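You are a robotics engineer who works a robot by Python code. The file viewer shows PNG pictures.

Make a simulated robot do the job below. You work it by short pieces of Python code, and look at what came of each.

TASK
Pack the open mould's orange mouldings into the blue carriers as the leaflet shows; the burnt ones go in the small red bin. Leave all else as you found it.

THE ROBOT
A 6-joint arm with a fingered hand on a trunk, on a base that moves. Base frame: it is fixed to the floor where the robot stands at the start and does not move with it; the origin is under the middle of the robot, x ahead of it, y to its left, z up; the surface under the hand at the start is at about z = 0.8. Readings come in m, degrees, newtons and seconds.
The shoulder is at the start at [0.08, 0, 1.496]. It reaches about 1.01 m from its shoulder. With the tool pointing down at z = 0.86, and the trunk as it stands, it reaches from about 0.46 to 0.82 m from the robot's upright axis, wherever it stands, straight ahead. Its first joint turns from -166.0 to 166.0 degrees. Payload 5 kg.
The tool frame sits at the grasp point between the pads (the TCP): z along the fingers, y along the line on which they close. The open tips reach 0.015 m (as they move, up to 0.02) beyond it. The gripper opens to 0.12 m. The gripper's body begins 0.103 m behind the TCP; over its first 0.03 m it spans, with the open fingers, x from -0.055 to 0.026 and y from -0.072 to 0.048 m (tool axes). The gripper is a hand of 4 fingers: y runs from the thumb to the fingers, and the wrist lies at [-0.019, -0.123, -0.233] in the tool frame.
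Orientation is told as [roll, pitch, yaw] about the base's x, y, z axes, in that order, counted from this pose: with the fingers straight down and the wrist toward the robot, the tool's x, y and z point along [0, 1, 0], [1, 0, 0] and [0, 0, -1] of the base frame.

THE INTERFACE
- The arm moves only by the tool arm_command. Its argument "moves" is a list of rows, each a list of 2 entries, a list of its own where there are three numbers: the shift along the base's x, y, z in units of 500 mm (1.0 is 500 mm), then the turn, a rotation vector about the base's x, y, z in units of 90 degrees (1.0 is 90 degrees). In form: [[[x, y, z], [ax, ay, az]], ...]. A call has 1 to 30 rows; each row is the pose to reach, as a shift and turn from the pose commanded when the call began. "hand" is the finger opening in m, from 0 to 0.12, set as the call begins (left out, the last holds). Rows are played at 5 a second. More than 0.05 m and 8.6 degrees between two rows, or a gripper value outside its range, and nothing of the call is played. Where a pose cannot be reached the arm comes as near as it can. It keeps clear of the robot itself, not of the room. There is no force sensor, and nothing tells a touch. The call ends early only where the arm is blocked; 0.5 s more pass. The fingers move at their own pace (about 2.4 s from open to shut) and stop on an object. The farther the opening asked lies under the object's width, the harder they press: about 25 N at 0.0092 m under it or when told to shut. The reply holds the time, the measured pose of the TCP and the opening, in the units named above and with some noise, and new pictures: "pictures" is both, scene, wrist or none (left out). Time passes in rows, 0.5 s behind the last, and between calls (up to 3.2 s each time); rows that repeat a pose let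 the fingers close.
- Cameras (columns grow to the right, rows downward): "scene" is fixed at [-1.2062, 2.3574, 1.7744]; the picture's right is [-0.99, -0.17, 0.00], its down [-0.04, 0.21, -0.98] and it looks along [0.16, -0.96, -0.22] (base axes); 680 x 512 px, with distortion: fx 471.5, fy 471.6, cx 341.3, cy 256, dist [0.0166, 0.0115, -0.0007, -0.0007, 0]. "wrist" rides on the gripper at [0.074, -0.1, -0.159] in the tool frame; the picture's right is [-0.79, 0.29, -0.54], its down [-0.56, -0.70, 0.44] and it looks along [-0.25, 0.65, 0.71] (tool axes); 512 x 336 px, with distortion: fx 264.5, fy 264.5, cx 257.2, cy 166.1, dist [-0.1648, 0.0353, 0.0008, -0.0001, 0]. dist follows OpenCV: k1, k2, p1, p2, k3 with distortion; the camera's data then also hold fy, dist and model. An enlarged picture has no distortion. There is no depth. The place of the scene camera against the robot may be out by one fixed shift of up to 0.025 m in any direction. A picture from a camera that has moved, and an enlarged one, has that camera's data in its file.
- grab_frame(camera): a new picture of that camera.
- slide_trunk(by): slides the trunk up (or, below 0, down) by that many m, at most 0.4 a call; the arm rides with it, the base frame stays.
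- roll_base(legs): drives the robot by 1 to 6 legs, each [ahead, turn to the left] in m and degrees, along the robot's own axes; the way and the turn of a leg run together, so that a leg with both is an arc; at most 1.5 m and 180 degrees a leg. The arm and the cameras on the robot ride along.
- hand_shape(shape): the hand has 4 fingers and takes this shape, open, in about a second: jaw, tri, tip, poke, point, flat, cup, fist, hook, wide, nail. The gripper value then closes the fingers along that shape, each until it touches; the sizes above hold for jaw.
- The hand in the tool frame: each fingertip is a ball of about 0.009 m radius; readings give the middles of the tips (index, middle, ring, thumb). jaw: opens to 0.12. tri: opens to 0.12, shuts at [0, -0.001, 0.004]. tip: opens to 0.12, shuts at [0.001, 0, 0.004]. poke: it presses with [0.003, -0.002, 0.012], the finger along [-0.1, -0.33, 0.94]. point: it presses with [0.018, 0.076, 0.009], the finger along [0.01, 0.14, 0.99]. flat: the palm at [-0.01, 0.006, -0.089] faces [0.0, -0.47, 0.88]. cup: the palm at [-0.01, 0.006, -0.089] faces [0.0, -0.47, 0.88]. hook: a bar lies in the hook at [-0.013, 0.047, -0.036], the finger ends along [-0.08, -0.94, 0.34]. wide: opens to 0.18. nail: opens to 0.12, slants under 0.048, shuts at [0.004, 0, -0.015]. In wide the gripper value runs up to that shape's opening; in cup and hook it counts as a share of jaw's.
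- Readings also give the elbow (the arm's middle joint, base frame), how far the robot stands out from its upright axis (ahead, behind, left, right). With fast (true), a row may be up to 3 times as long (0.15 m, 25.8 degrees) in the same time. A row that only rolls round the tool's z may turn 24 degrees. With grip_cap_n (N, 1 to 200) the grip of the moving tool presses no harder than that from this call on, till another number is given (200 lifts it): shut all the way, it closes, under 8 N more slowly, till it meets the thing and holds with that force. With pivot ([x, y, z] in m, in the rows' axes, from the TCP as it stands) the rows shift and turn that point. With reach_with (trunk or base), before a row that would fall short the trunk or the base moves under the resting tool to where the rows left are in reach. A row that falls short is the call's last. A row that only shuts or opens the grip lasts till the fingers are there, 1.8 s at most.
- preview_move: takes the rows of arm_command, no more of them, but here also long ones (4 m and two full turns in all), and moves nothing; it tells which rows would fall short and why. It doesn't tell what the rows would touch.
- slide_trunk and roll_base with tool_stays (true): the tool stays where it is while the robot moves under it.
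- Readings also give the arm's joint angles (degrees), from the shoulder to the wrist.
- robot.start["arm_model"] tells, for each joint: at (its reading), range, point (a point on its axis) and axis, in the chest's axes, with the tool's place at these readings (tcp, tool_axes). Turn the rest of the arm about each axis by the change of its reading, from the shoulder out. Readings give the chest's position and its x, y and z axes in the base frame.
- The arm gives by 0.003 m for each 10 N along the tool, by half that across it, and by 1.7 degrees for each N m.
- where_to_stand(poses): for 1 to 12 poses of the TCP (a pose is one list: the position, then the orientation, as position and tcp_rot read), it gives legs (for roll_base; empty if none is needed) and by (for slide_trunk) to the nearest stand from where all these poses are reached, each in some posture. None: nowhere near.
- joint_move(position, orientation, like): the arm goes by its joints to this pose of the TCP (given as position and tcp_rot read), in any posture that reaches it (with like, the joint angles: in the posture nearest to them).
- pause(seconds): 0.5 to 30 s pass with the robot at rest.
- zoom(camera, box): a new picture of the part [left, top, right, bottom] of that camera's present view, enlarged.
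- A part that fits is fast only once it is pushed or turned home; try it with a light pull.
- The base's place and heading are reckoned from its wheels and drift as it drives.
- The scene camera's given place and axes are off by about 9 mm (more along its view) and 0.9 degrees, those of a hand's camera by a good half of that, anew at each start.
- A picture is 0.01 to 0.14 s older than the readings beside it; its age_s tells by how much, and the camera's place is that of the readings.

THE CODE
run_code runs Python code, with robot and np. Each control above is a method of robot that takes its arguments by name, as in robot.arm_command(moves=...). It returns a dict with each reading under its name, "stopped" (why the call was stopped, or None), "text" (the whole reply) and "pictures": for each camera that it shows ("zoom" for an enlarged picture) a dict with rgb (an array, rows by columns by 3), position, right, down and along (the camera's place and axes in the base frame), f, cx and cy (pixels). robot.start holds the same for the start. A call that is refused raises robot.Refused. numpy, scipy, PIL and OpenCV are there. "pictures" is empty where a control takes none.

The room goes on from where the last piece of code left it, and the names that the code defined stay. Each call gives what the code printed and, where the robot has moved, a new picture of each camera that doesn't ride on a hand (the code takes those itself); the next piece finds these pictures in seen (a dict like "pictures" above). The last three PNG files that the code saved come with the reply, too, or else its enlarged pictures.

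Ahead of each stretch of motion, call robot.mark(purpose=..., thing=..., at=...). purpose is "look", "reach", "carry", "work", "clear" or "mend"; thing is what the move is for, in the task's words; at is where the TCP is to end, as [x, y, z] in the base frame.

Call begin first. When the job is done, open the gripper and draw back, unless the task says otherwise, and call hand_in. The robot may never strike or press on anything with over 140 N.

Request:
begin()

```text
The code runs in /workdir/runs/start0.
time_s: 0.0
position: [0.502, 0.3194, 0.9985]
tcp_rot: [0.0, 0.0, -0.1]
width: 0.1196
shape: jaw
fingertips: [[0.0083, 0.0676, 0.0036], [-0.0141, 0.069, 0.0054], [-0.0354, 0.0684, -0.0003], [-0.0004, -0.0694, 0.0017]]
joint angles: [-45.1, 9.9, 0.0, 109.0, -25.2, -90.8, 38.3]
elbow: [0.1553, 0.0758, 1.1026]
trunk travel left (down, up): [-0.775, 0.065]
robot x, y, heading: [-0.0001, 0.004, -0.1]
stands out: [0.594, 0.296, 0.411, 0.338]
chest position: [0.0009, -0.0008, 1.4956]
chest axes: [[1.0, 0.0, -0.0001], [0.0, 1.0, -0.0001], [0.0001, 0.0001, 1.0]]
at 0 s; pictures: scene
```

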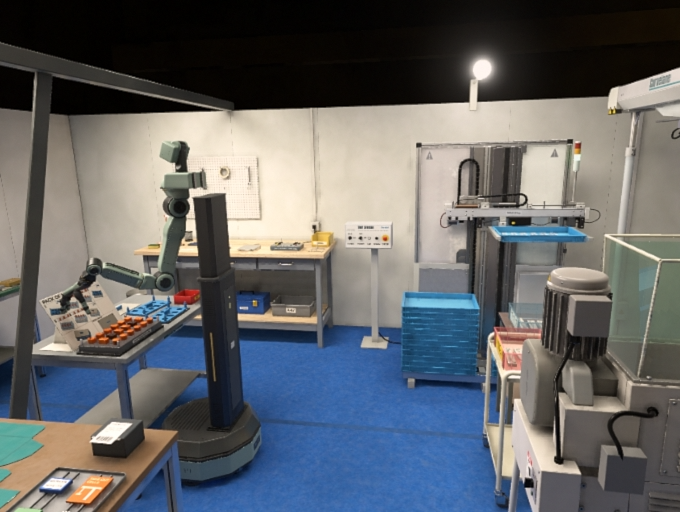

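```python
from PIL import Image
import json
print(robot.start.keys())
print(robot.start['arm_model'])
def save(p,name,scale=1):
    im=Image.fromarray(p['rgb'])
    if scale!=1: im=im.resize((int(im.width*scale),int(im.height*scale)),Image.LANCZOS)
    im.save(name)
z=robot.zoom(camera='scene',box=[20,255,220,375])
print(z['text'])
p=z['pictures']['zoom']; print({k:v for k,v in p.items() if k!='rgb'},p['rgb'].shape)
save(p,'a.png')
z2=robot.zoom(camera='scene',box=[30,270,130,360])
save(z2['pictures']['zoom'],'b.png')
w=robot.grab_frame(camera='wrist')
pw=w['pictures']['wrist']; print({k:v for k,v in pw.items() if k!='rgb'})
save(pw,'c.png',2)
```

```text
dict_keys(['stopped', 'text', 'time_s', 'position', 'tcp_rot', 'width', 'shape', 'fingertips', 'joint angles', 'elbow', 'trunk travel left (down, up)', 'robot x, y, heading', 'stands out', 'chest position', 'chest axes', 'pictures', 'arm_model'])
{'at': [-45.08, 9.86, 0.0, 109.02, -25.21, -90.78, 38.32], 'range': [[-164.0, 164.0], [-66.0, 124.0], [0.0, 0.0], [2.0, 147.0], [-164.0, 164.0], [-115.0, 115.0], [-172.0, 172.0]], 'point': [[0.0799, -0.0001, 0.1051], [0.0799, -0.0001, 0.0001], [0.0947, 0.0147, -0.1203], [0.1561, 0.0763, -0.3944], [0.2365, 0.1569, -0.3757], [0.3794, 0.3002, -0.2641], [0.4215, 0.3002, -0.32]], 'axis': [[0.0001, 0.0001, -1.0], [0.7081, -0.7061, 0.0], [0.0, 0.0, 0.0], [0.7081, -0.7061, 0.0], [0.6183, 0.62, 0.4831], [0.4953, -0.7846, 0.373], [0.6018, 0.0002, -0.7987]], 'slides': [False, False, False, False, False, False, False], 'tcp': [0.5023, 0.3197, -0.4971], 'tool_axes': [[-0.0001, 1.0, 0.0003], [1.0, 0.0001, -0.0001], [-0.0001, 0.0003, -1.0]]}
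3.46 times; it has an f, cx and cy of its own
{'position': array([-1.2062,  2.3574,  1.7744]), 'right': array([-0.9858, -0.1679,  0.    ]), 'down': array([-0.0363,  0.2133, -0.9763]), 'along': array([ 0.1639, -0.9624, -0.2164]), 'f': 1629.6, 'cx': 1097.9, 'cy': 52.9, 'age_s': 0.088} (513, 680, 3)
{'position': array([0.4021, 0.3933, 1.1569]), 'right': array([ 0.2887, -0.7897,  0.5412]), 'down': array([-0.6999, -0.5598, -0.4435]), 'along': array([ 0.6532, -0.2507, -0.7144]), 'f': 264.5, 'cx': 257.2, 'cy': 166.1, 'fy': 264.5, 'dist': array([-1.648e-01,  3.530e-02,  8.000e-04, -1.000e-04,  0.000e+00]), 'model': 'radial', 'age_s': 0.099}
at 0 s; pictures: a.png, b.png, c.png
```

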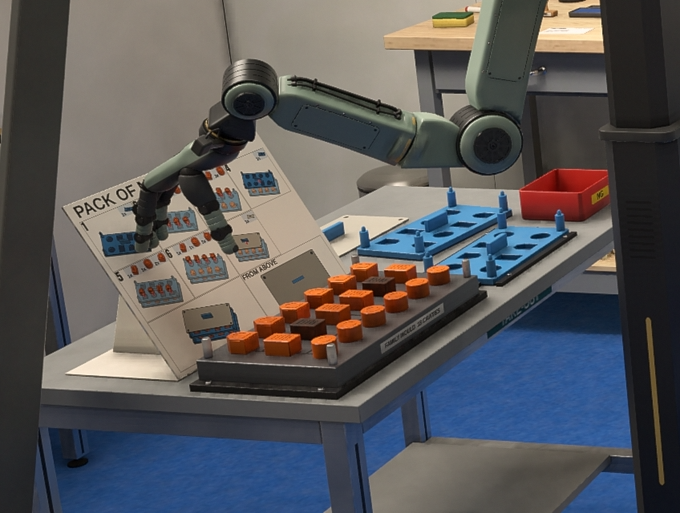

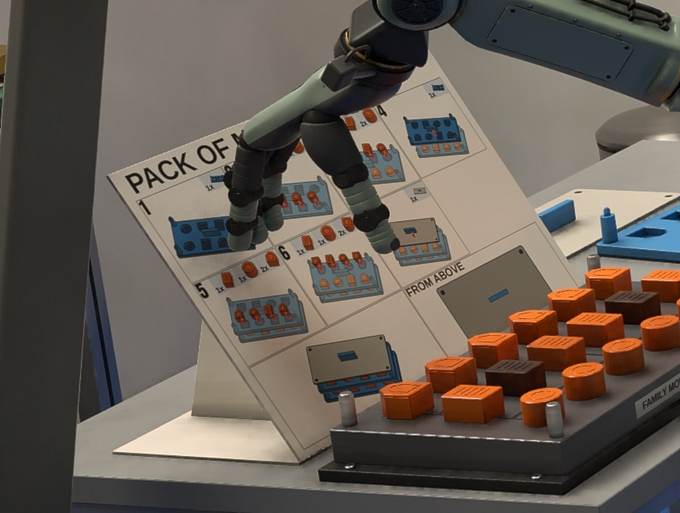

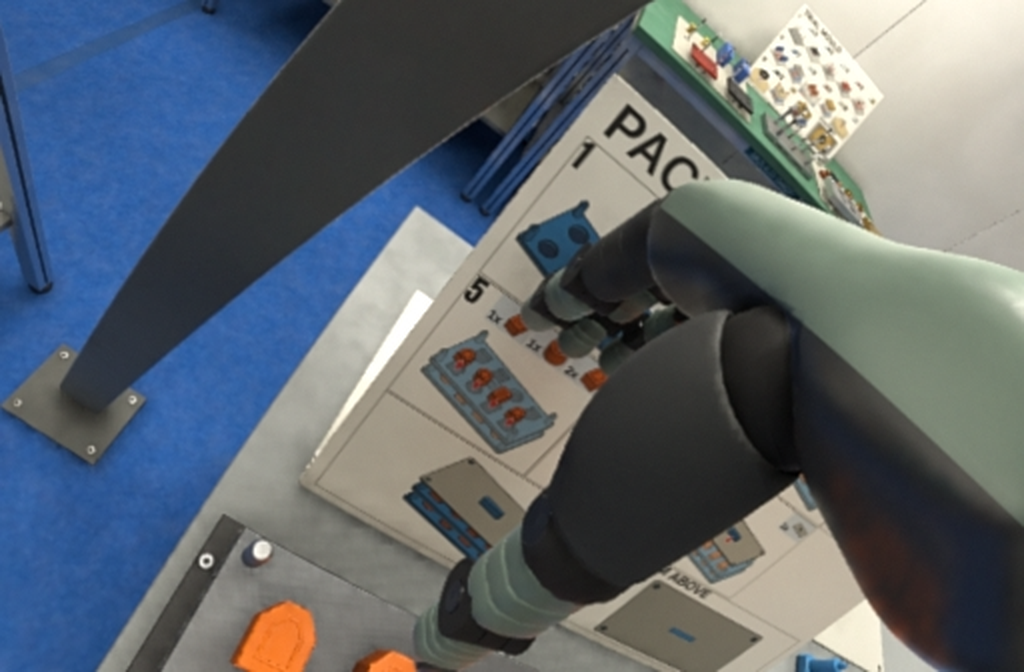

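```python
def Z(cam,box,name,scale=1):
    z=robot.zoom(camera=cam,box=box)
    p=z['pictures']['zoom']; save(p,name,scale); return p
za=Z('scene',[40,285,100,330],'a.png',1.5)
zb=Z('scene',[70,310,170,370],'b.png',1.8)
zc=Z('scene',[110,280,210,340],'c.png',1.8)
print(za['f'],zb['f'],za['rgb'].shape,zb['rgb'].shape)
```

```text
5400.1 3254.0 (513, 680, 3) (513, 680, 3)
at 0 s; pictures: a.png, b.png, c.png
```

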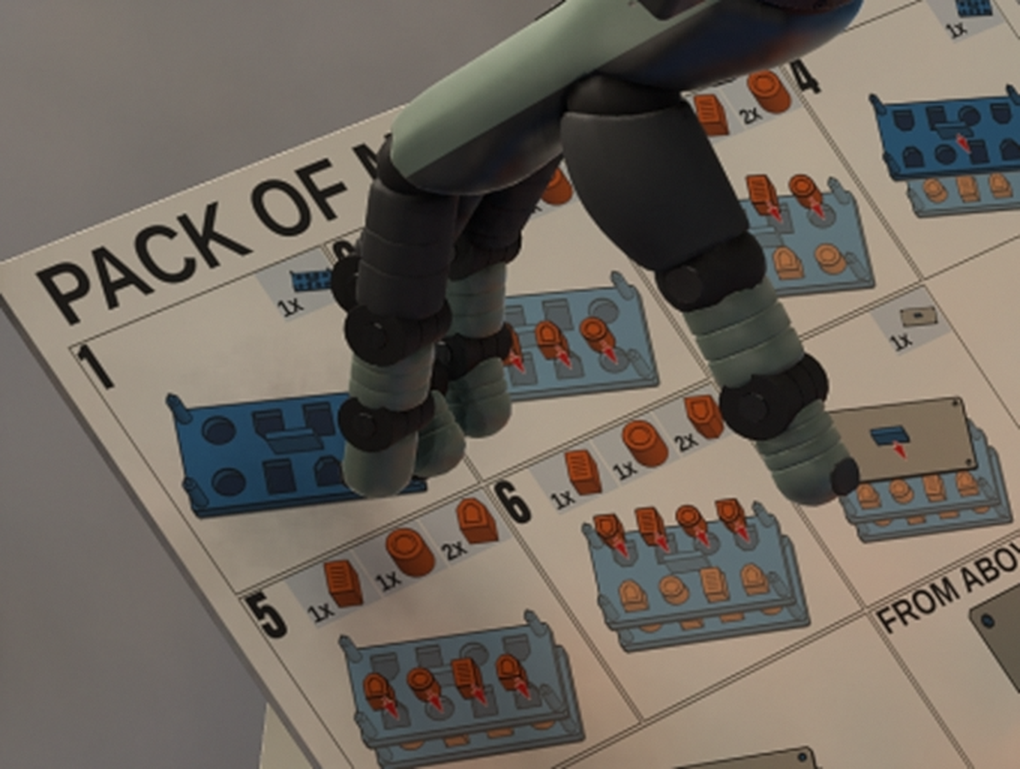

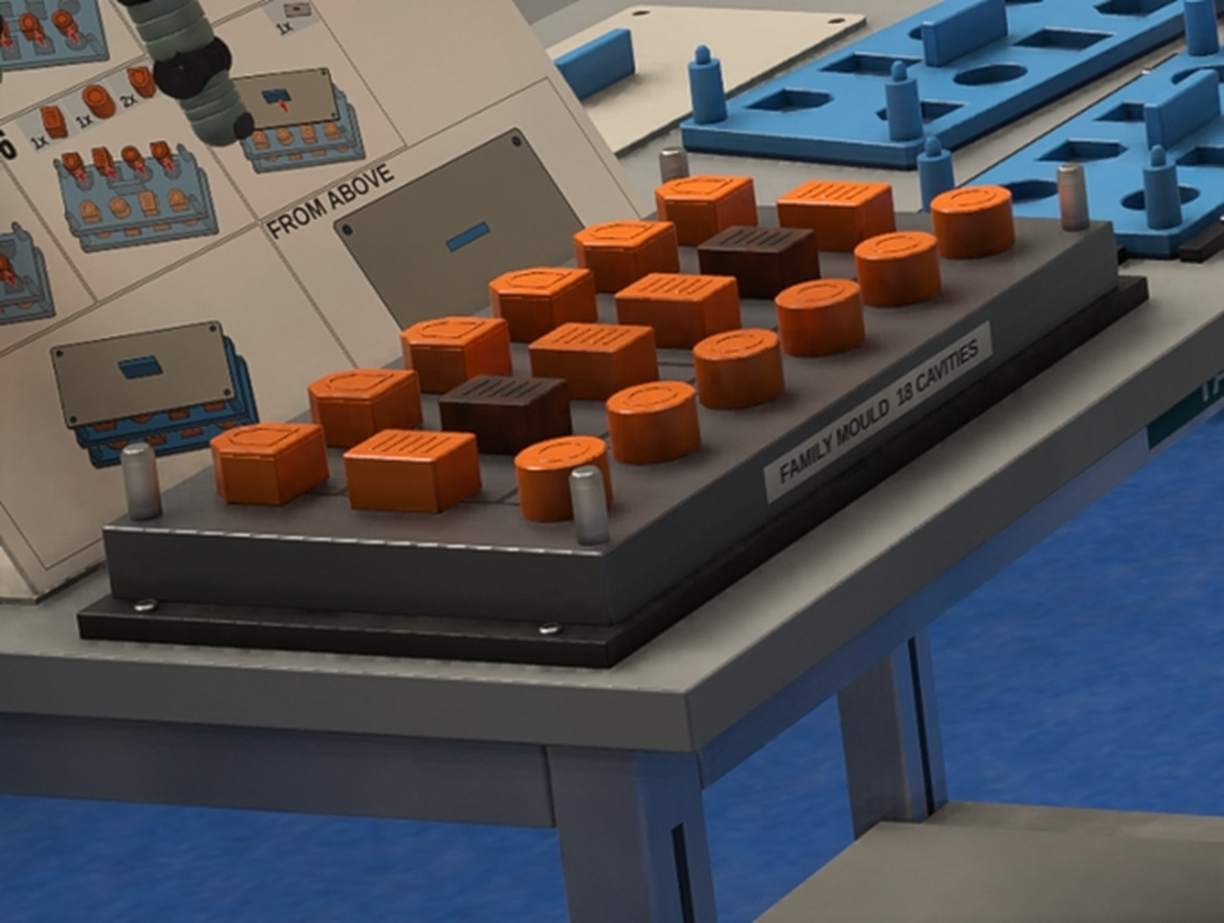

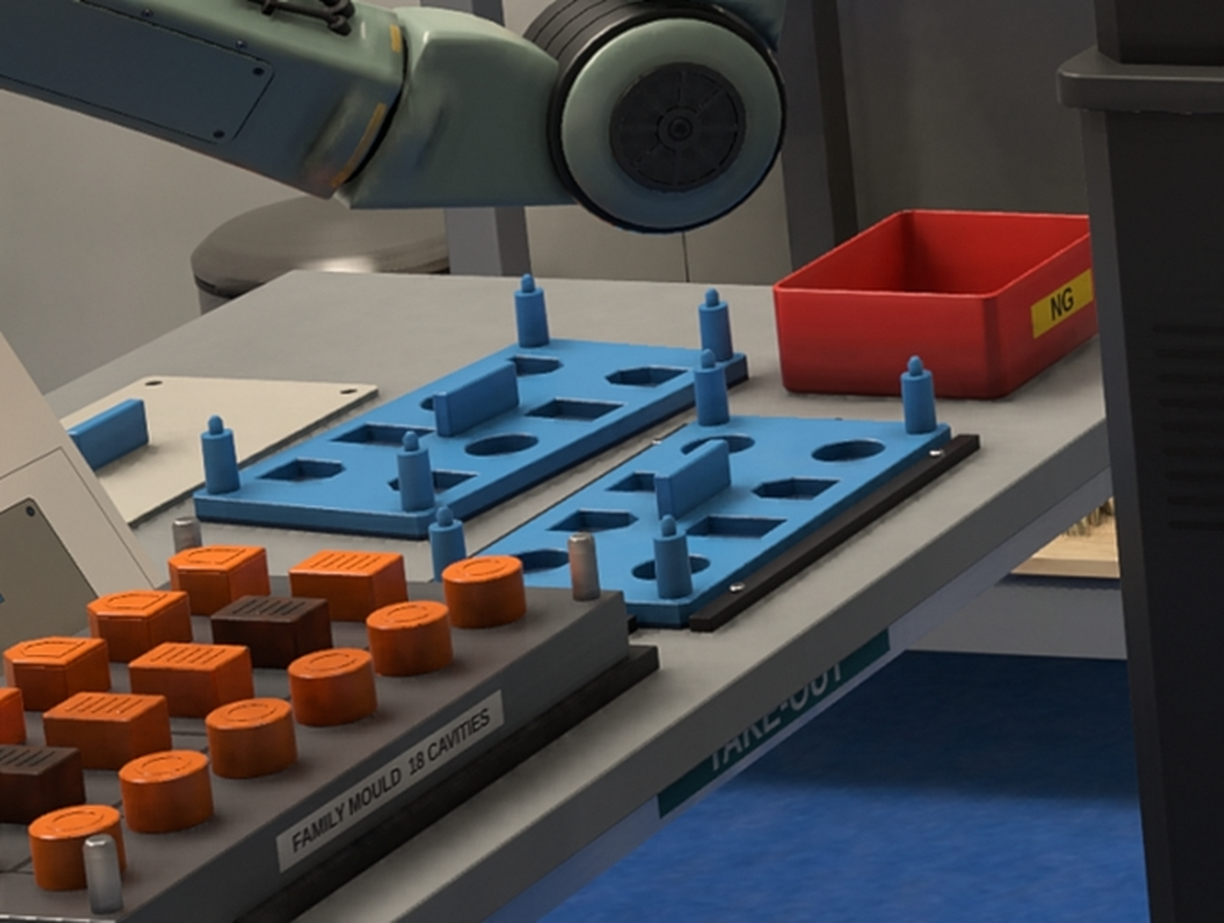

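```python
import cv2
from scipy.spatial.transform import Rotation as Rot
def camR(p):
    R=np.array([p['right'],p['down'],p['along']],float).T
    u,s,vt=np.linalg.svd(R); return u@vt
def Kmat(p): return np.array([[p['f'],0,p['cx']],[0,p.get('fy',p['f']),p['cy']],[0,0,1.]])
def ray(p,uv):
    uv=np.array(uv,float).reshape(-1,1,2)
    d=p.get('dist',None)
    if d is not None:
        n=cv2.undistortPointsIter(uv,Kmat(p),np.array(d,float),None,None,(cv2.TERM_CRITERIA_COUNT|cv2.TERM_CRITERIA_EPS,50,1e-9)).reshape(-1,2)
    else:
        n=(uv.reshape(-1,2)-[p['cx'],p['cy']])/p['f']
    v=np.c_[n,np.ones(len(n))]@camR(p).T
    return v/np.linalg.norm(v,axis=1,keepdims=True)
def onz(p,uv,z):
    v=ray(p,uv); o=np.array(p['position'])
    return o+v*((z-o[2])/v[:,2])[:,None]
def proj(p,X):
    X=np.array(X,float).reshape(-1,3)
    c=(X-np.array(p['position']))@camR(p)
    d=p.get('dist',None)
    uv,_=cv2.projectPoints(c,np.zeros(3),np.zeros(3),Kmat(p),np.array(d,float) if d is not None else np.zeros(5))
    return uv.reshape(-1,2)
R0=np.array([[0,1,0],[1,0,0],[0,0,-1.]]).T
def toolR(rpy): return Rot.from_euler('xyz',rpy,degrees=True).as_matrix()@R0
tips=np.array(robot.start['fingertips'])@toolR(robot.start['tcp_rot']).T+robot.start['position']
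print(tips)
print(proj(za,tips)*1.5)
print(proj(pw,tips)*2)
print(onz(zb,np.array([[688,692],[610,665],[80,635],[1146,300]])/1.8,0.8))
print(onz(zc,np.array([[197,520],[425,537],[745,378],[680,628],[785,392],[990,398],[165,378],[377,390],[295,270]])/1.8,0.8))
z1=Z('scene',[42,295,82,335],'a.png',1.5)
z2=Z('scene',[65,280,105,320],'b.png',1.5)
z3=Z('scene',[65,305,115,350],'c.png',1.5)
```

```text
[[0.56961438 0.327582   0.9949    ]
 [0.57097529 0.30517959 0.9931    ]
 [0.57033811 0.28388067 0.9988    ]
 [0.43259941 0.31912113 0.9968    ]]
[[399.63170186 389.07903454]
 [450.75912363 370.81254432]
 [501.16935607 330.77036658]
 [831.5072967  398.95471239]]
[[541.95157607 313.37069917]
 [577.25019163 340.20185319]
 [618.15628679 360.81018966]
 [451.44605147 630.36715894]]
[[0.16618985 0.44480685 0.8       ]
 [0.21136382 0.42736324 0.8       ]
 [0.43642592 0.43712401 0.8       ]
 [0.21286747 0.02660102 0.8       ]]
[[ 0.54479809 -0.12296022  0.8       ]
 [ 0.41952755 -0.11922819  0.8       ]
 [ 0.39253396 -0.37598751  0.8       ]
 [ 0.23022598 -0.02412563  0.8       ]
 [ 0.35957018 -0.35769231  0.8       ]
 [ 0.24801945 -0.36654796  0.8       ]
 [ 0.69700096 -0.32414609  0.8       ]
 [ 0.57408263 -0.32456104  0.8       ]
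 [ 0.74317252 -0.51345664  0.8       ]]
at 0 s; pictures: a.png, b.png, c.png
```

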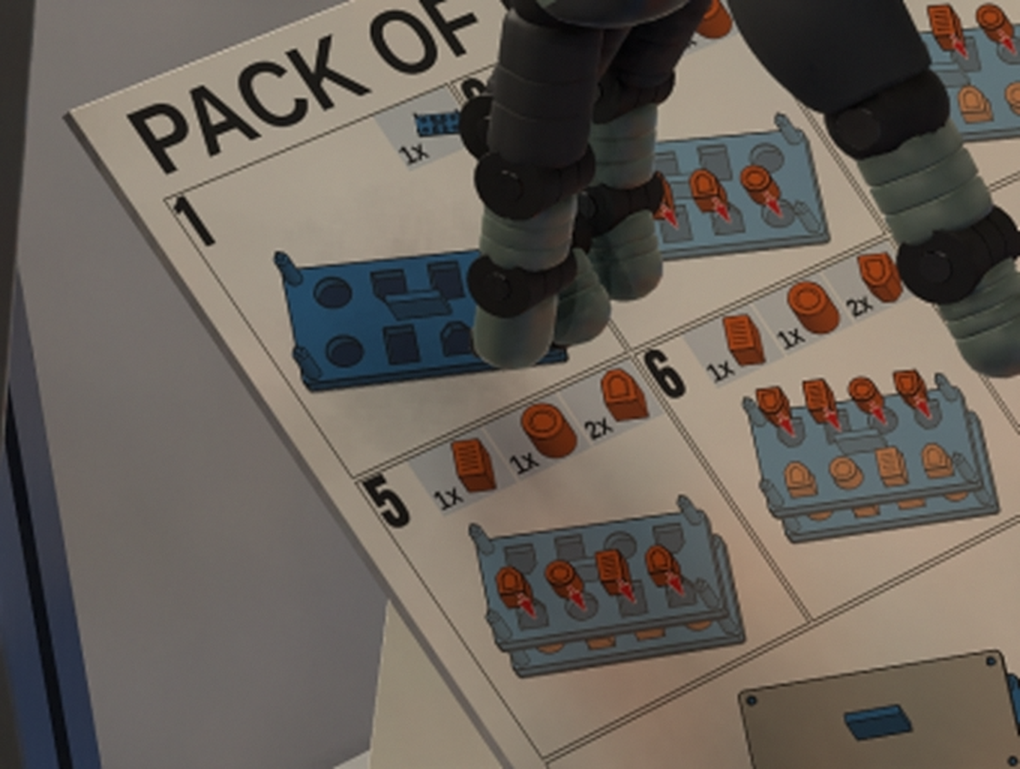

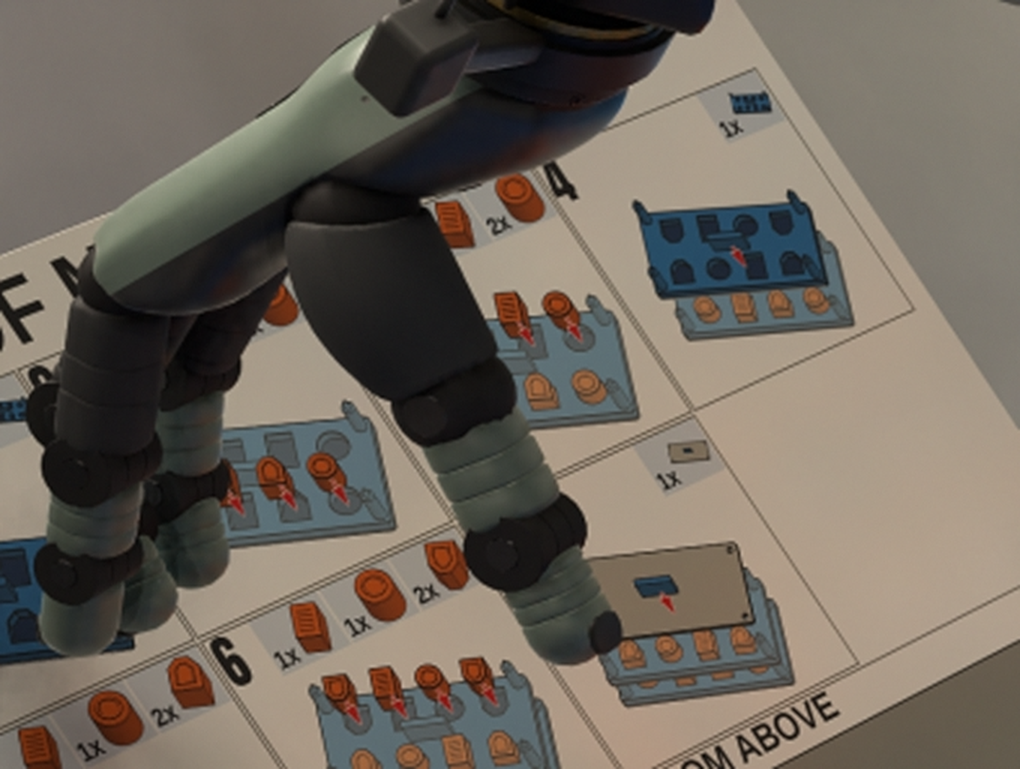

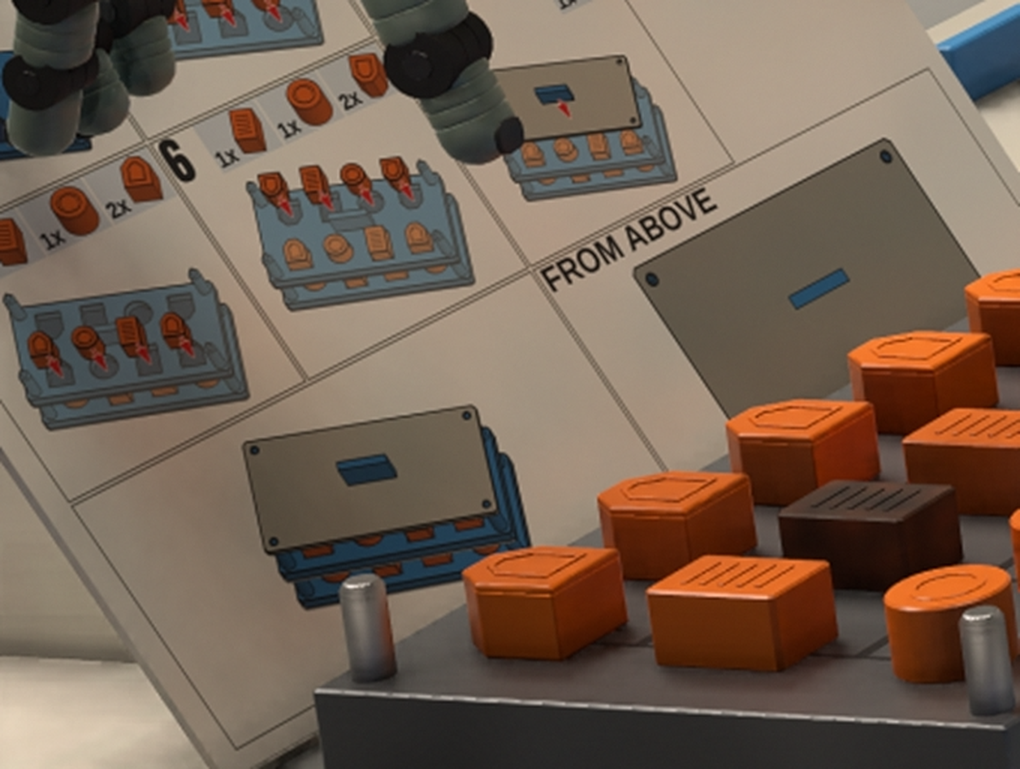

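```python
obs=np.array([[379,466],[433,445],[481,407],[812,470]])/1.5
def corr(p,dt=np.zeros(3),dr=np.zeros(3)):
    q=dict(p); R=Rot.from_rotvec(dr).as_matrix()@camR(p)
    q['position']=np.array(p['position'])+dt; q['right'],q['down'],q['along']=R.T
    return q
from scipy.optimize import least_squares
def res(x):
    return np.r_[(proj(corr(za,x[:3],x[3:]),tips)-obs).ravel()/1.5, x[:3]/0.015, x[3:]/0.01]
s=least_squares(res,np.zeros(6)); print(s.x,s.fun)
SC=s.x.copy()
S=lambda p: corr(p,SC[:3],SC[3:])
print(onz(S(zb),np.array([[688,692],[610,665],[80,635],[1146,300]])/1.8,0.8))
print(onz(S(zc),np.array([[197,520],[425,537],[745,378],[680,628],[785,392],[990,398],[165,378],[377,390],[295,270]])/1.8,0.8))
m1=Z('scene',[76,322,126,360],'a.png',1.8)
m2=Z('scene',[115,305,165,343],'b.png',1.8)
m3=Z('scene',[140,298,194,336],'c.png',1.8)
```

```text
[-4.38430061e-03 -1.02336275e-05  1.21139490e-03 -2.14123920e-03
 -8.96611924e-03 -3.13821742e-03] [ 4.31698316e-01 -4.29331860e-01 -8.17594512e-01  5.56671508e-01
  2.05633453e-01 -5.85054038e-01  1.87985321e-01  4.47022629e-01
 -2.92286707e-01 -6.82241837e-04  8.07596601e-02 -2.14123920e-01
 -8.96611924e-01 -3.13821742e-01]
[[ 0.18976249  0.40310015  0.8       ]
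 [ 0.23637789  0.38428075  0.8       ]
 [ 0.46921371  0.38940207  0.8       ]
 [ 0.23793452 -0.02620305  0.8       ]]
[[ 0.58211595 -0.18855272  0.8       ]
 [ 0.45196849 -0.18131951  0.8       ]
 [ 0.42407398 -0.44455968  0.8       ]
 [ 0.2558771  -0.07866014  0.8       ]
 [ 0.3898699  -0.4247732   0.8       ]
 [ 0.27430614 -0.43060027  0.8       ]
 [ 0.74088365 -0.40010262  0.8       ]
 [ 0.61275519 -0.39694518  0.8       ]
 [ 0.78932461 -0.59687578  0.8       ]]
at 0 s; pictures: a.png, b.png, c.png
```

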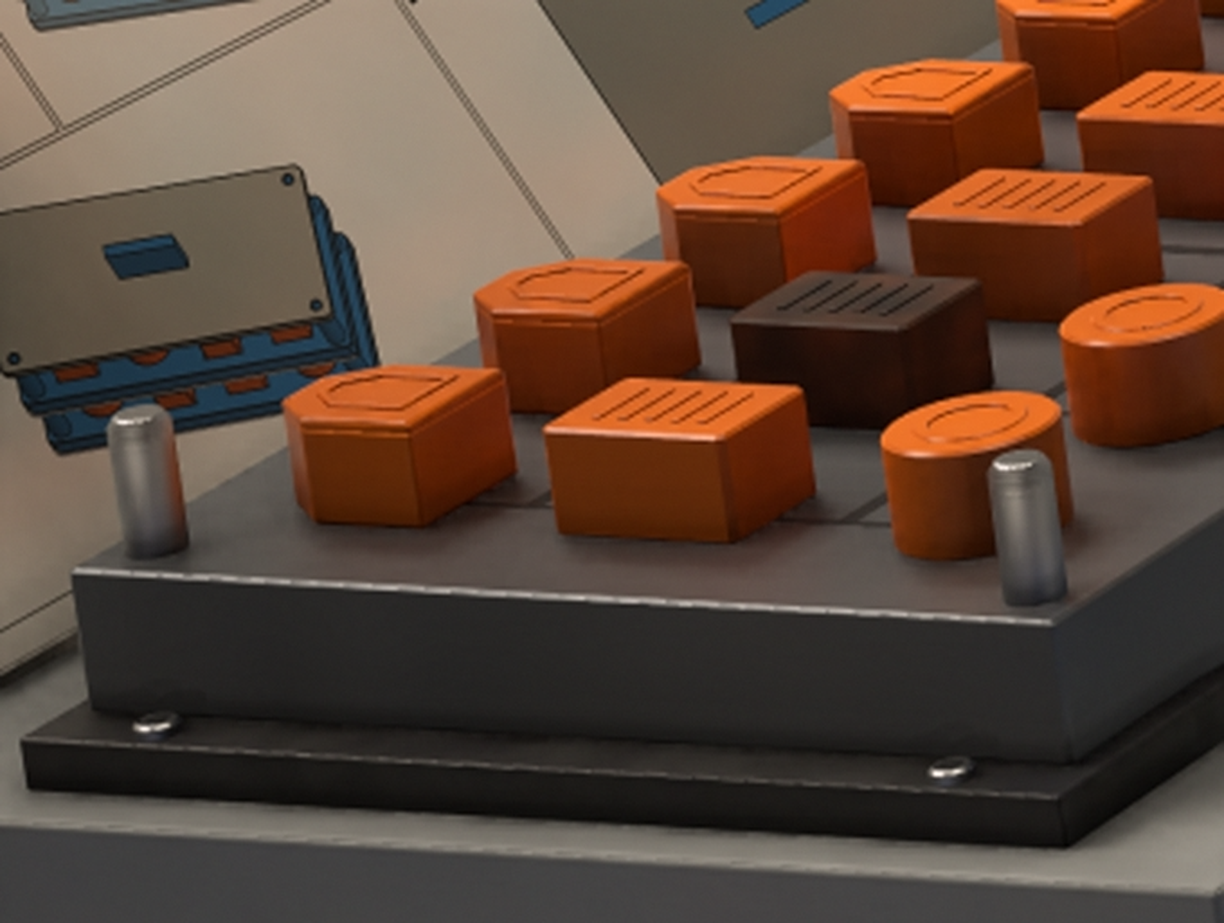

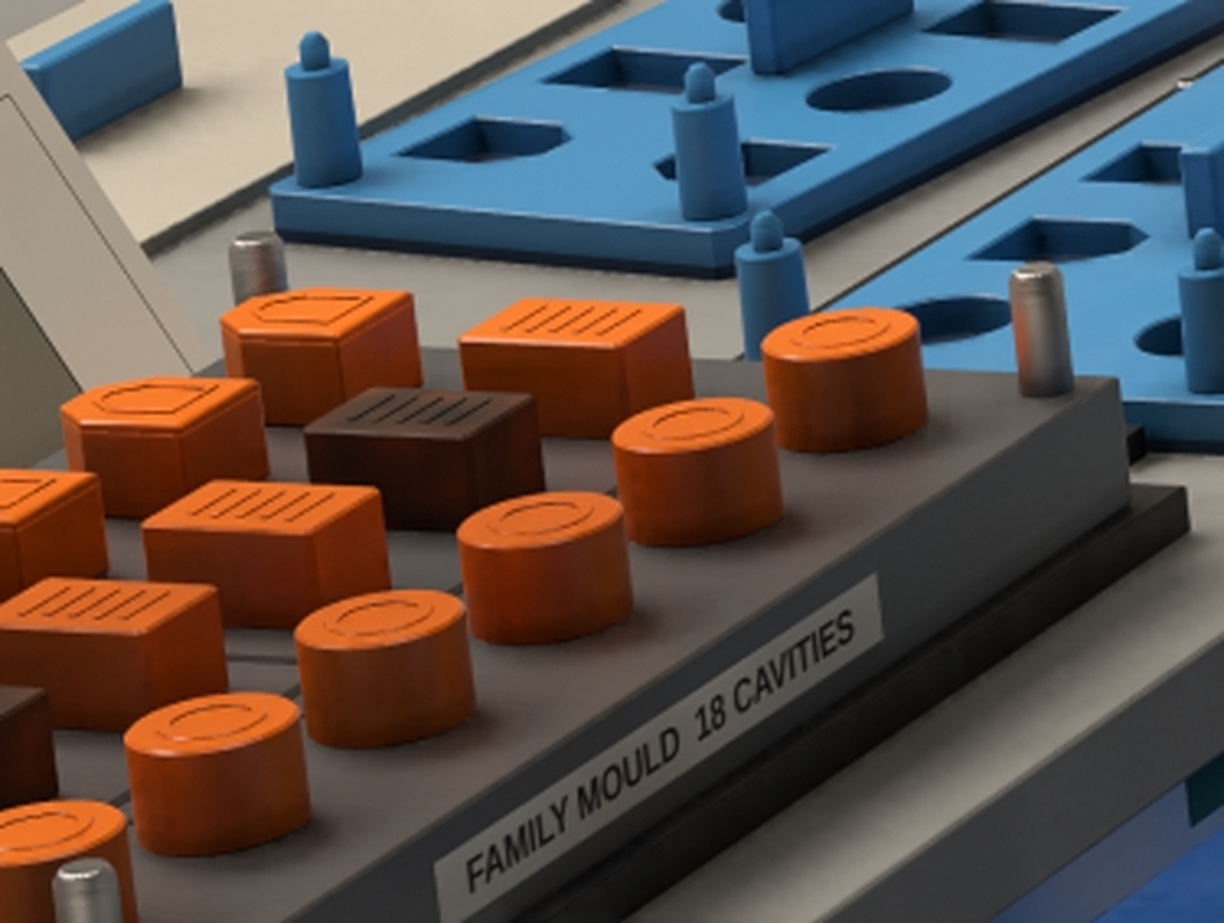

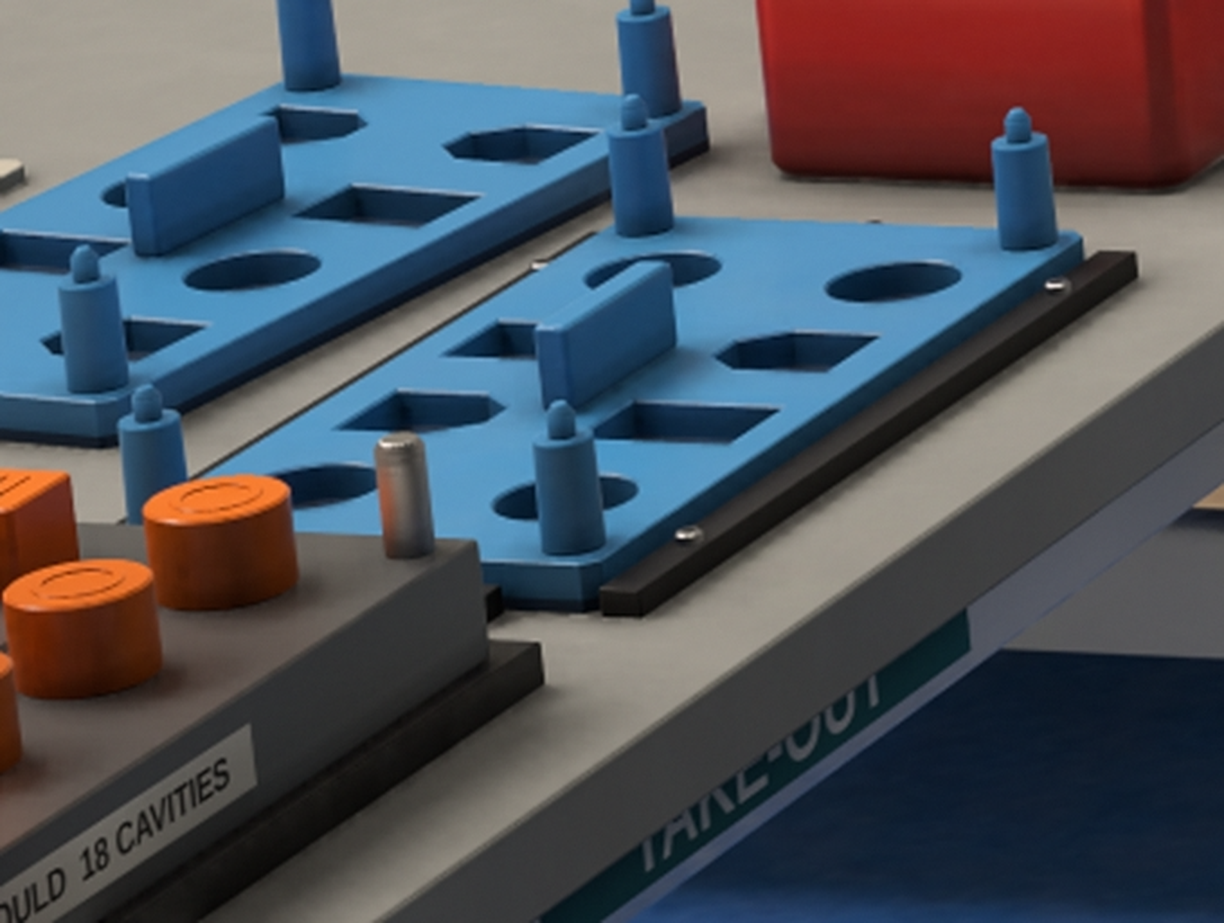

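```python
def tri(views):
    A=np.zeros((3,3));b=np.zeros(3)
    for p,uv in views:
        v=ray(p,uv)[0];o=np.array(p['position']);M=np.eye(3)-np.outer(v,v);A+=M;b+=M@o
    X=np.linalg.solve(A,b)
    return X,[np.round(proj(p,X)[0]-np.array(uv),1) for p,uv in views]
print(tri([(S(m1),np.array([141,412])/1.8),(pw,np.array([262,550])/2)]))
print(tri([(S(m1),np.array([156,720])/1.8),(pw,np.array([206,561])/2)]))
print(tri([(S(m2),np.array([315,35])/1.8),(pw,np.array([843,664])/2)]))
zw=Z('wrist',[60,230,240,336],'a.png',2)
zw2=Z('wrist',[370,250,512,336],'b.png',2)
for yaw in [0,90,-90,45,-45,180]:
    r=robot.where_to_stand(poses=[[0.28,0.33,0.86,0,0,yaw],[0.42,0.33,0.86,0,0,yaw],[0.28,0.0,0.86,0,0,yaw],[0.28,-0.12,0.82,0,0,yaw],[0.28,-0.35,0.82,0,0,yaw],[0.5,-0.3,0.82,0,0,yaw],[0.68,-0.28,0.82,0,0,yaw]])
    print(yaw,r['text'] if isinstance(r,dict) else r)
```

```text
(array([0.4483153 , 0.37047464, 0.87446879]), [array([-2.6,  0.3]), array([0.1, 0.9])])
(array([0.43806332, 0.38991576, 0.8153787 ]), [array([-2.5,  0.3]), array([0.1, 0.7])])
(array([ 0.57080143, -0.19269855,  0.85011843]), [array([-4.5,  7.7]), array([1.9, 0.8])])
0 legs: [[0.0, 30.0]]
by: -0.1
90 legs: None
by: None
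-90 legs: None
by: None
45 legs: [[0.0, 71.6], [-0.2372, 0.0], [0.0, -101.6]]
by: -0.2
-45 legs: [[0.0, -30.0]]
by: 0.0
180 legs: None
by: None
at 0 s; pictures: scene, a.png, b.png
```

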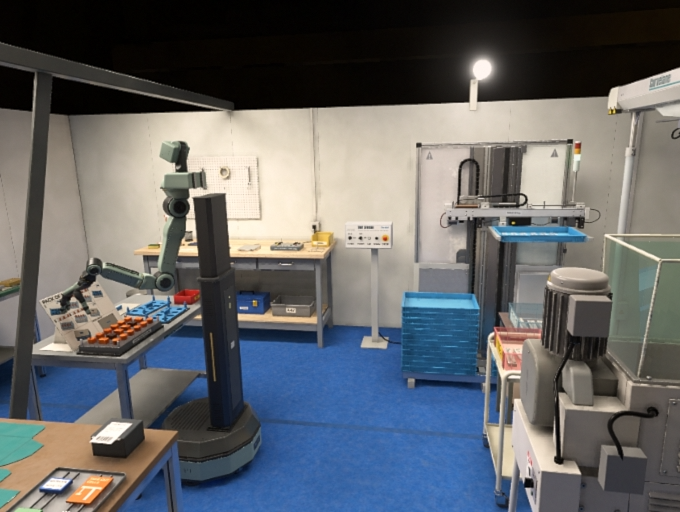

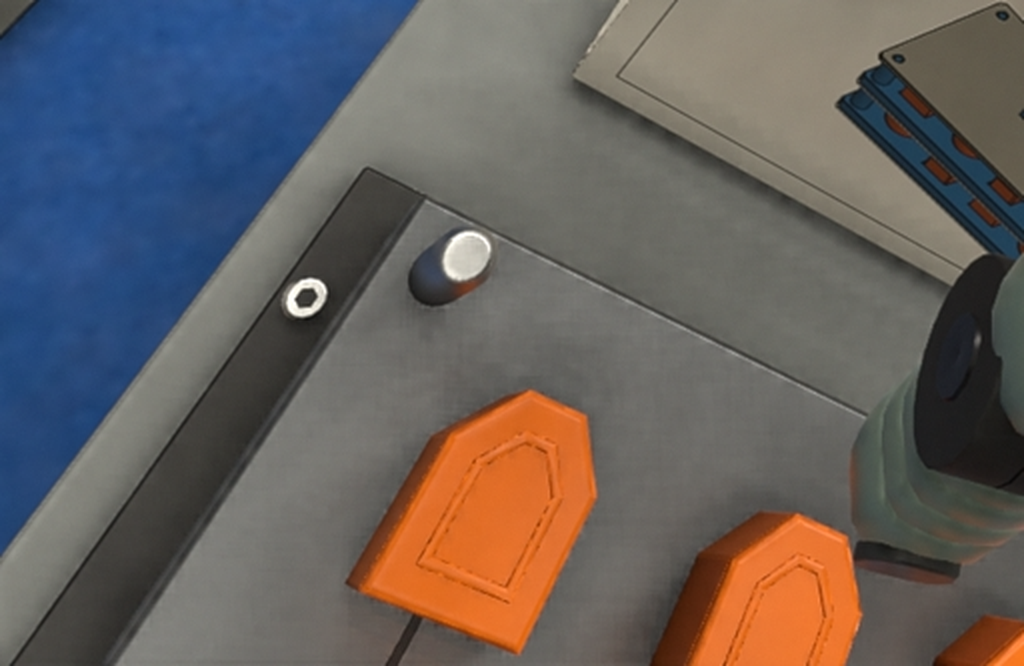

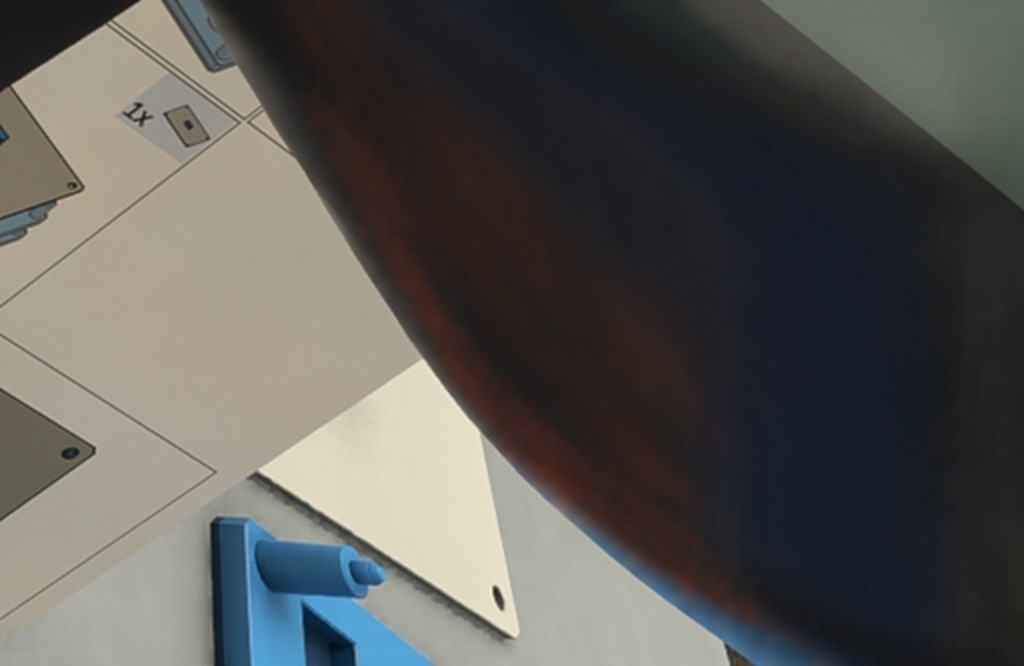

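```python
AM=robot.start['arm_model']
JI=[0,1,3,4,5,6]
q0=np.array(AM['at'])[JI]; lim=np.array(AM['range'])[JI]
PT=np.array(AM['point'])[JI]; AX=np.array(AM['axis'])[JI]; AX=AX/np.linalg.norm(AX,axis=1,keepdims=True)
T0=np.array(AM['tcp']); RT0=np.array(AM['tool_axes']).T
u,s_,vt=np.linalg.svd(RT0); RT0=u@vt
def rod(a,t):
    K=np.array([[0,-a[2],a[1]],[a[2],0,-a[0]],[-a[1],a[0],0]]);return np.eye(3)+np.sin(t)*K+(1-np.cos(t))*K@K
def fk(q,full=False):
    R=np.eye(3);t=np.zeros(3);P=[];A=[]
    for i in range(6):
        P.append(R@PT[i]+t);A.append(R@AX[i])
        Ri=rod(AX[i],np.radians(q[i]-q0[i])); ti=PT[i]-Ri@PT[i]
        t=R@ti+t;R=R@Ri
    p=R@T0+t;Rt=R@RT0
    return (p,Rt,np.array(P),np.array(A)) if full else (p,Rt)
def ik(p,R,q,it=60):
    q=np.array(q,float)
    for k in range(it):
        pp,RR,P,A=fk(q,True)
        e=np.r_[p-pp,0.3*Rot.from_matrix(R@RR.T).as_rotvec()]
        if np.linalg.norm(e)<1e-5: break
        J=np.r_[np.cross(A,pp-P).T,0.3*A.T]
        dq=np.degrees(np.linalg.solve(J.T@J+1e-5*np.eye(6),J.T@e))
        m=np.abs(dq).max()
        if m>15: dq*=15/m
        q=q+dq
    return q,np.linalg.norm(e)
def margin(q): return np.min(np.minimum(q-lim[:,0],lim[:,1]-q))
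print(np.linalg.norm(np.diff(PT,axis=0),axis=1))
print(RT0.T@(PT[4]-T0),RT0.T@(PT[5]-T0),RT0.T@AX[5])
# wrist centre in tool frame
W=RT0.T@(PT[4]-T0)
def ik_seed(p,R):
    sols=[]
    w=p+R@W
    a=-np.degrees(np.arctan2(w[1],w[0]-0.08))
    for s5 in [-90,0,90]:
      for s7 in [-90,0,90]:
        q,e=ik(p,R,[a,10,100,s5,-80,s7],40)
        q=(q+180)%360-180
        if e<1e-3 and not any(np.abs(q-s).max()<1 for s in sols): sols.append(q)
    return sols
for back in [0,0.2]:
  for pos in [[0.29,0.33,0.86],[0.41,0.33,0.86],[0.29,0.03,0.86],[0.29,-0.13,0.83],[0.36,-0.32,0.83]]:
    for yaw in [90,0,-90]:
        pp=np.array(pos)+[back,0,-1.4956]
        print(back,pos,yaw,[ (np.round(s).astype(int).tolist(),int(margin(s))) for s in ik_seed(pp,toolR([0,0,yaw])) if s[2]>0 and s[4]<0])
```

```text
[0.105      0.40899101 0.11536988 0.23110573 0.06998014]
[-0.01941781 -0.12292525 -0.23299355] [-0.01943879 -0.08081966 -0.17709776] [-9.97807209e-05  6.01854303e-01  7.98605903e-01]
0 [0.29, 0.33, 0.86] 90 [([-42, -10, 107, 28, -73, -50], 39)]
0 [0.29, 0.33, 0.86] 0 [([-74, -8, 106, -35, -87, 73], 28)]
0 [0.29, 0.33, 0.86] -90 [([-67, 16, 77, -17, -126, 151], -11)]
0 [0.41, 0.33, 0.86] 90 [([-31, 4, 93, 32, -78, -61], 37)]
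0 [0.41, 0.33, 0.86] 0 [([-56, -1, 98, -31, -77, 58], 38)]
0 [0.41, 0.33, 0.86] -90 [([-56, 26, 62, -23, -118, 140], -2)]
0 [0.29, 0.03, 0.86] 90 [([22, -19, 114, 36, -108, -105], 7)]
0 [0.29, 0.03, 0.86] 0 [([-7, -42, 126, -6, -47, 9], 20)]
0 [0.29, 0.03, 0.86] -90 [([-39, -19, 115, -32, -117, 119], -1)]
0 [0.29, -0.13, 0.83] 90 [([48, -5, 98, 27, -119, -130], -3)]
0 [0.29, -0.13, 0.83] 0 [([60, -29, 116, 34, -70, -67], 31)]
0 [0.29, -0.13, 0.83] -90 [([2, -27, 114, -37, -87, 90], 27)]
0 [0.36, -0.32, 0.83] 90 [([56, 24, 59, 22, -114, -142], 1)]
0 [0.36, -0.32, 0.83] 0 [([65, -1, 93, 34, -77, -68], 37)]
0 [0.36, -0.32, 0.83] -90 [([37, -7, 100, -31, -71, 58], 44)]
0.2 [0.29, 0.33, 0.86] 90 [([-26, 14, 80, 34, -78, -67], 37)]
0.2 [0.29, 0.33, 0.86] 0 [([-47, 6, 90, -28, -71, 50], 43)]
0.2 [0.29, 0.33, 0.86] -90 [([-49, 36, 44, -24, -108, 137], 6)]
0.2 [0.41, 0.33, 0.86] 90 [([-21, 33, 49, 36, -72, -78], 43)]
0.2 [0.41, 0.33, 0.86] 0 [([-37, 19, 72, -24, -63, 43], 52)]
0.2 [0.41, 0.33, 0.86] -90 []
0.2 [0.29, 0.03, 0.86] 90 [([12, 8, 87, 37, -102, -96], 13)]
0.2 [0.29, 0.03, 0.86] 0 [([-2, -13, 110, -1, -60, 2], 36)]
0.2 [0.29, 0.03, 0.86] -90 [([-21, 5, 91, -36, -108, 104], 7)]
0.2 [0.29, -0.13, 0.83] 90 [([30, 18, 69, 33, -105, -117], 9)]
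0.2 [0.29, -0.13, 0.83] 0 [([27, -8, 100, 19, -60, -32], 46)]
0.2 [0.29, -0.13, 0.83] -90 [([1, 2, 90, -37, -91, 88], 24)]
0.2 [0.36, -0.32, 0.83] 90 []
0.2 [0.36, -0.32, 0.83] 0 [([44, 17, 71, 28, -62, -51], 53)]
0.2 [0.36, -0.32, 0.83] -90 [([23, 18, 69, -35, -74, 73], 41)]
at 0 s; pictures: none, as the robot has not moved
```

```python
np.set_printoptions(precision=4,suppress=True,linewidth=160)
def zat(p,uv,xy):
    v=ray(p,uv)[0];o=np.array(p['position'])
    t=np.dot(np.array(xy)-o[:2],v[:2])/np.dot(v[:2],v[:2]);return o[2]+t*v[2]
c=onz(S(m1),np.array([[1063,843]])/1.8,0.803)[0]; print('plate corner',c, zat(S(m1),np.array([1060,797])/1.8,c[:2]))
c=onz(S(m1),np.array([[1070,763]])/1.8,0.813)[0]; print('block corner',c, zat(S(m1),np.array([1055,622])/1.8,c[:2]))
c=onz(S(m1),np.array([[733,541]])/1.8,0.843)[0]; print('rect corner',c, zat(S(m1),np.array([722,438])/1.8,c[:2]))
print('rect top',onz(S(m1),np.array([[545,430],[722,438],[803,385],[625,378]])/1.8,0.865))
print('D top',onz(S(m1),np.array([[410,430],[502,370],[380,365],[310,385],[285,402],[298,425]])/1.8,0.865))
print('round tops',onz(S(m1),np.array([[971,424],[1150,316]])/1.8,0.865),onz(S(m2),np.array([[212,724],[380,620],[540,520],[693,426],[841,334]])/1.8,0.865))
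print('D wrist',onz(zw,np.array([[352,584],[520,653],[596,492],[586,415],[531,392],[447,428]])/2,0.865))
print('c1 pockets',onz(S(m3),np.array([[893,281],[797,351],[688,421],[565,497],[653,271],[418,410],[310,484]])/1.8,0.817))
print('c1 posts',onz(S(m3),np.array([[1028,243],[644,228],[572,545]])/1.8,0.817))
print('c2 pockets',onz(S(m3),np.array([[522,143],[388,204],[252,270],[125,337],[300,123]])/1.8,0.817))
print('c1 handle',onz(S(m3),np.array([[545,405],[569,405],[678,341]])/1.8,0.817))
print('c1 rect',onz(S(m3),np.array([[592,437],[730,441],[782,407],[642,402]])/1.8,0.817))
c=onz(S(m3),np.array([[569,405]])/1.8,0.817)[0]; print('handle h', zat(S(m3),np.array([562,330])/1.8,c[:2]))
c=onz(S(m3),np.array([[572,545]])/1.8,0.817)[0]; print('post h', zat(S(m3),np.array([563,438])/1.8,c[:2]),zat(S(m3),np.array([560,400])/1.8,c[:2]))
c=onz(S(m2),np.array([[715,277]])/1.8,0.803)[0]; print('carrier h', zat(S(m2),np.array([712,236])/1.8,c[:2]))
```

```text
plate corner [0.2315 0.3923 0.803 ] 0.812933876972512
block corner [0.2394 0.3766 0.813 ] 0.8437540289687245
rect corner [0.3333 0.3462 0.843 ] 0.8657269065820713
rect top [[0.3739 0.3458 0.865 ]
 [0.3343 0.3444 0.865 ]
 [0.336  0.3155 0.865 ]
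 [0.376  0.3174 0.865 ]]
D top [[0.402  0.3499 0.865 ]
 [0.4049 0.3172 0.865 ]
 [0.4325 0.3184 0.865 ]
 [0.4397 0.3306 0.865 ]
 [0.4386 0.3399 0.865 ]
 [0.4272 0.3509 0.865 ]]
round tops [[0.2874 0.3299 0.865 ]
 [0.2868 0.2694 0.865 ]] [[0.2879 0.269  0.865 ]
 [0.2883 0.208  0.865 ]
 [0.2891 0.1466 0.865 ]
 [0.2893 0.086  0.865 ]
 [0.2899 0.0241 0.865 ]]
D wrist [[0.3992 0.357  0.865 ]
 [0.3991 0.325  0.865 ]
 [0.4248 0.3257 0.865 ]
 [0.4352 0.3344 0.865 ]
 [0.4348 0.346  0.865 ]
 [0.4243 0.3565 0.865 ]]
c1 pockets [[ 0.2805 -0.291   0.817 ]
 [ 0.2772 -0.2317  0.817 ]
 [ 0.2774 -0.1742  0.817 ]
 [ 0.2789 -0.1139  0.817 ]
 [ 0.3518 -0.2897  0.817 ]
 [ 0.3545 -0.1721  0.817 ]
 [ 0.3513 -0.1136  0.817 ]]
c1 posts [[ 0.2591 -0.3275  0.817 ]
 [ 0.3741 -0.3247  0.817 ]
 [ 0.2579 -0.0802  0.817 ]]
c2 pockets [[ 0.4499 -0.3923  0.817 ]
 [ 0.4582 -0.3346  0.817 ]
 [ 0.4644 -0.2747  0.817 ]
 [ 0.4674 -0.2165  0.817 ]
 [ 0.5248 -0.4008  0.817 ]]
c1 handle [[ 0.3225 -0.1807  0.817 ]
 [ 0.3161 -0.1816  0.817 ]
 [ 0.314  -0.2349  0.817 ]]
c1 rect [[ 0.2964 -0.1586  0.817 ]
 [ 0.258  -0.1609  0.817 ]
 [ 0.258  -0.1883  0.817 ]
 [ 0.2977 -0.1867  0.817 ]]
handle h 0.8381939225931581
post h 0.8461505792327627 0.8564659019332855
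carrier h 0.8138858069249834
at 0 s; pictures: none, as the robot has not moved
```

```python
def Rg(yaw,tilt=0):
    # lean about the tool's own y (grip) axis; at yaw +90 a positive lean points the fingers away from the robot
    return Rot.from_euler('z',yaw,degrees=True).as_matrix()@R0@Rot.from_euler('y',-tilt,degrees=True).as_matrix()
print(Rg(90,15))
def ikw(pos,R,back=0,tr=0,seed=None):
    p=np.array(pos)+[back,0,-1.4956-tr]
    w=p+R@W; a=-np.degrees(np.arctan2(w[1],w[0]-0.08))
    yaw=np.degrees(np.arctan2(R[1,1],R[0,1]))
    if seed is None: seed=[a,0,100,0,-80,np.clip(-(yaw+a),-160,160)]
    q,e=ik(p,R,seed,80)
    return q,e
picks=[[x,y,z] for x in (0.288,0.418) for y in (0.024,0.33) for z in (0.858,0.91)]
places=[[x,y,z] for x in (0.278,0.352) for y in (-0.114,-0.291) for z in (0.83,0.92)]+[[0.3,-0.05,0.92]]
for back in [0,0.1]:
  for tr in [0,0.05]:
    for tilt in [0,10,20]:
        out=[]
        for name,ps,R in [('pick',picks,Rg(90,tilt)),('place',places,Rg(90,tilt)),('turn',[p for p in places if p[0]>0.3],Rg(-90,tilt))]:
            qs=[ikw(p,R,back,tr) for p in ps]
            out.append((name,int(min(margin(q) if e<1e-3 else -99 for q,e in qs)),int(min(q[1] for q,e in qs))))
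        print(back,tr,tilt,out)
```

```text
[[-0.9659  0.      0.2588]
 [ 0.      1.     -0.    ]
 [-0.2588  0.     -0.9659]]
0 0 0 [('pick', 0, -18), ('place', -20, -11), ('turn', 10, -17)]
0 0 10 [('pick', 6, -23), ('place', -18, -15), ('turn', 2, -12)]
0 0 20 [('pick', 12, -29), ('place', -16, -20), ('turn', -4, -6)]
0 0.05 0 [('pick', 6, -18), ('place', -12, -11), ('turn', 17, -18)]
0 0.05 10 [('pick', 12, -24), ('place', -11, -16), ('turn', 9, -12)]
0 0.05 20 [('pick', 18, -28), ('place', -9, -20), ('turn', 2, -6)]
0.1 0 0 [('pick', 2, -5), ('place', -13, 0), ('turn', 10, -3)]
0.1 0 10 [('pick', 9, -10), ('place', -10, -4), ('turn', 2, 1)]
0.1 0 20 [('pick', 16, -16), ('place', -7, -9), ('turn', -2, 7)]
0.1 0.05 0 [('pick', 8, -5), ('place', -5, 0), ('turn', 16, -3)]
0.1 0.05 10 [('pick', 15, -10), ('place', -3, -4), ('turn', 9, 1)]
0.1 0.05 20 [('pick', 22, -16), ('place', -1, -9), ('turn', 3, 7)]
at 0 s; pictures: none, as the robot has not moved
```

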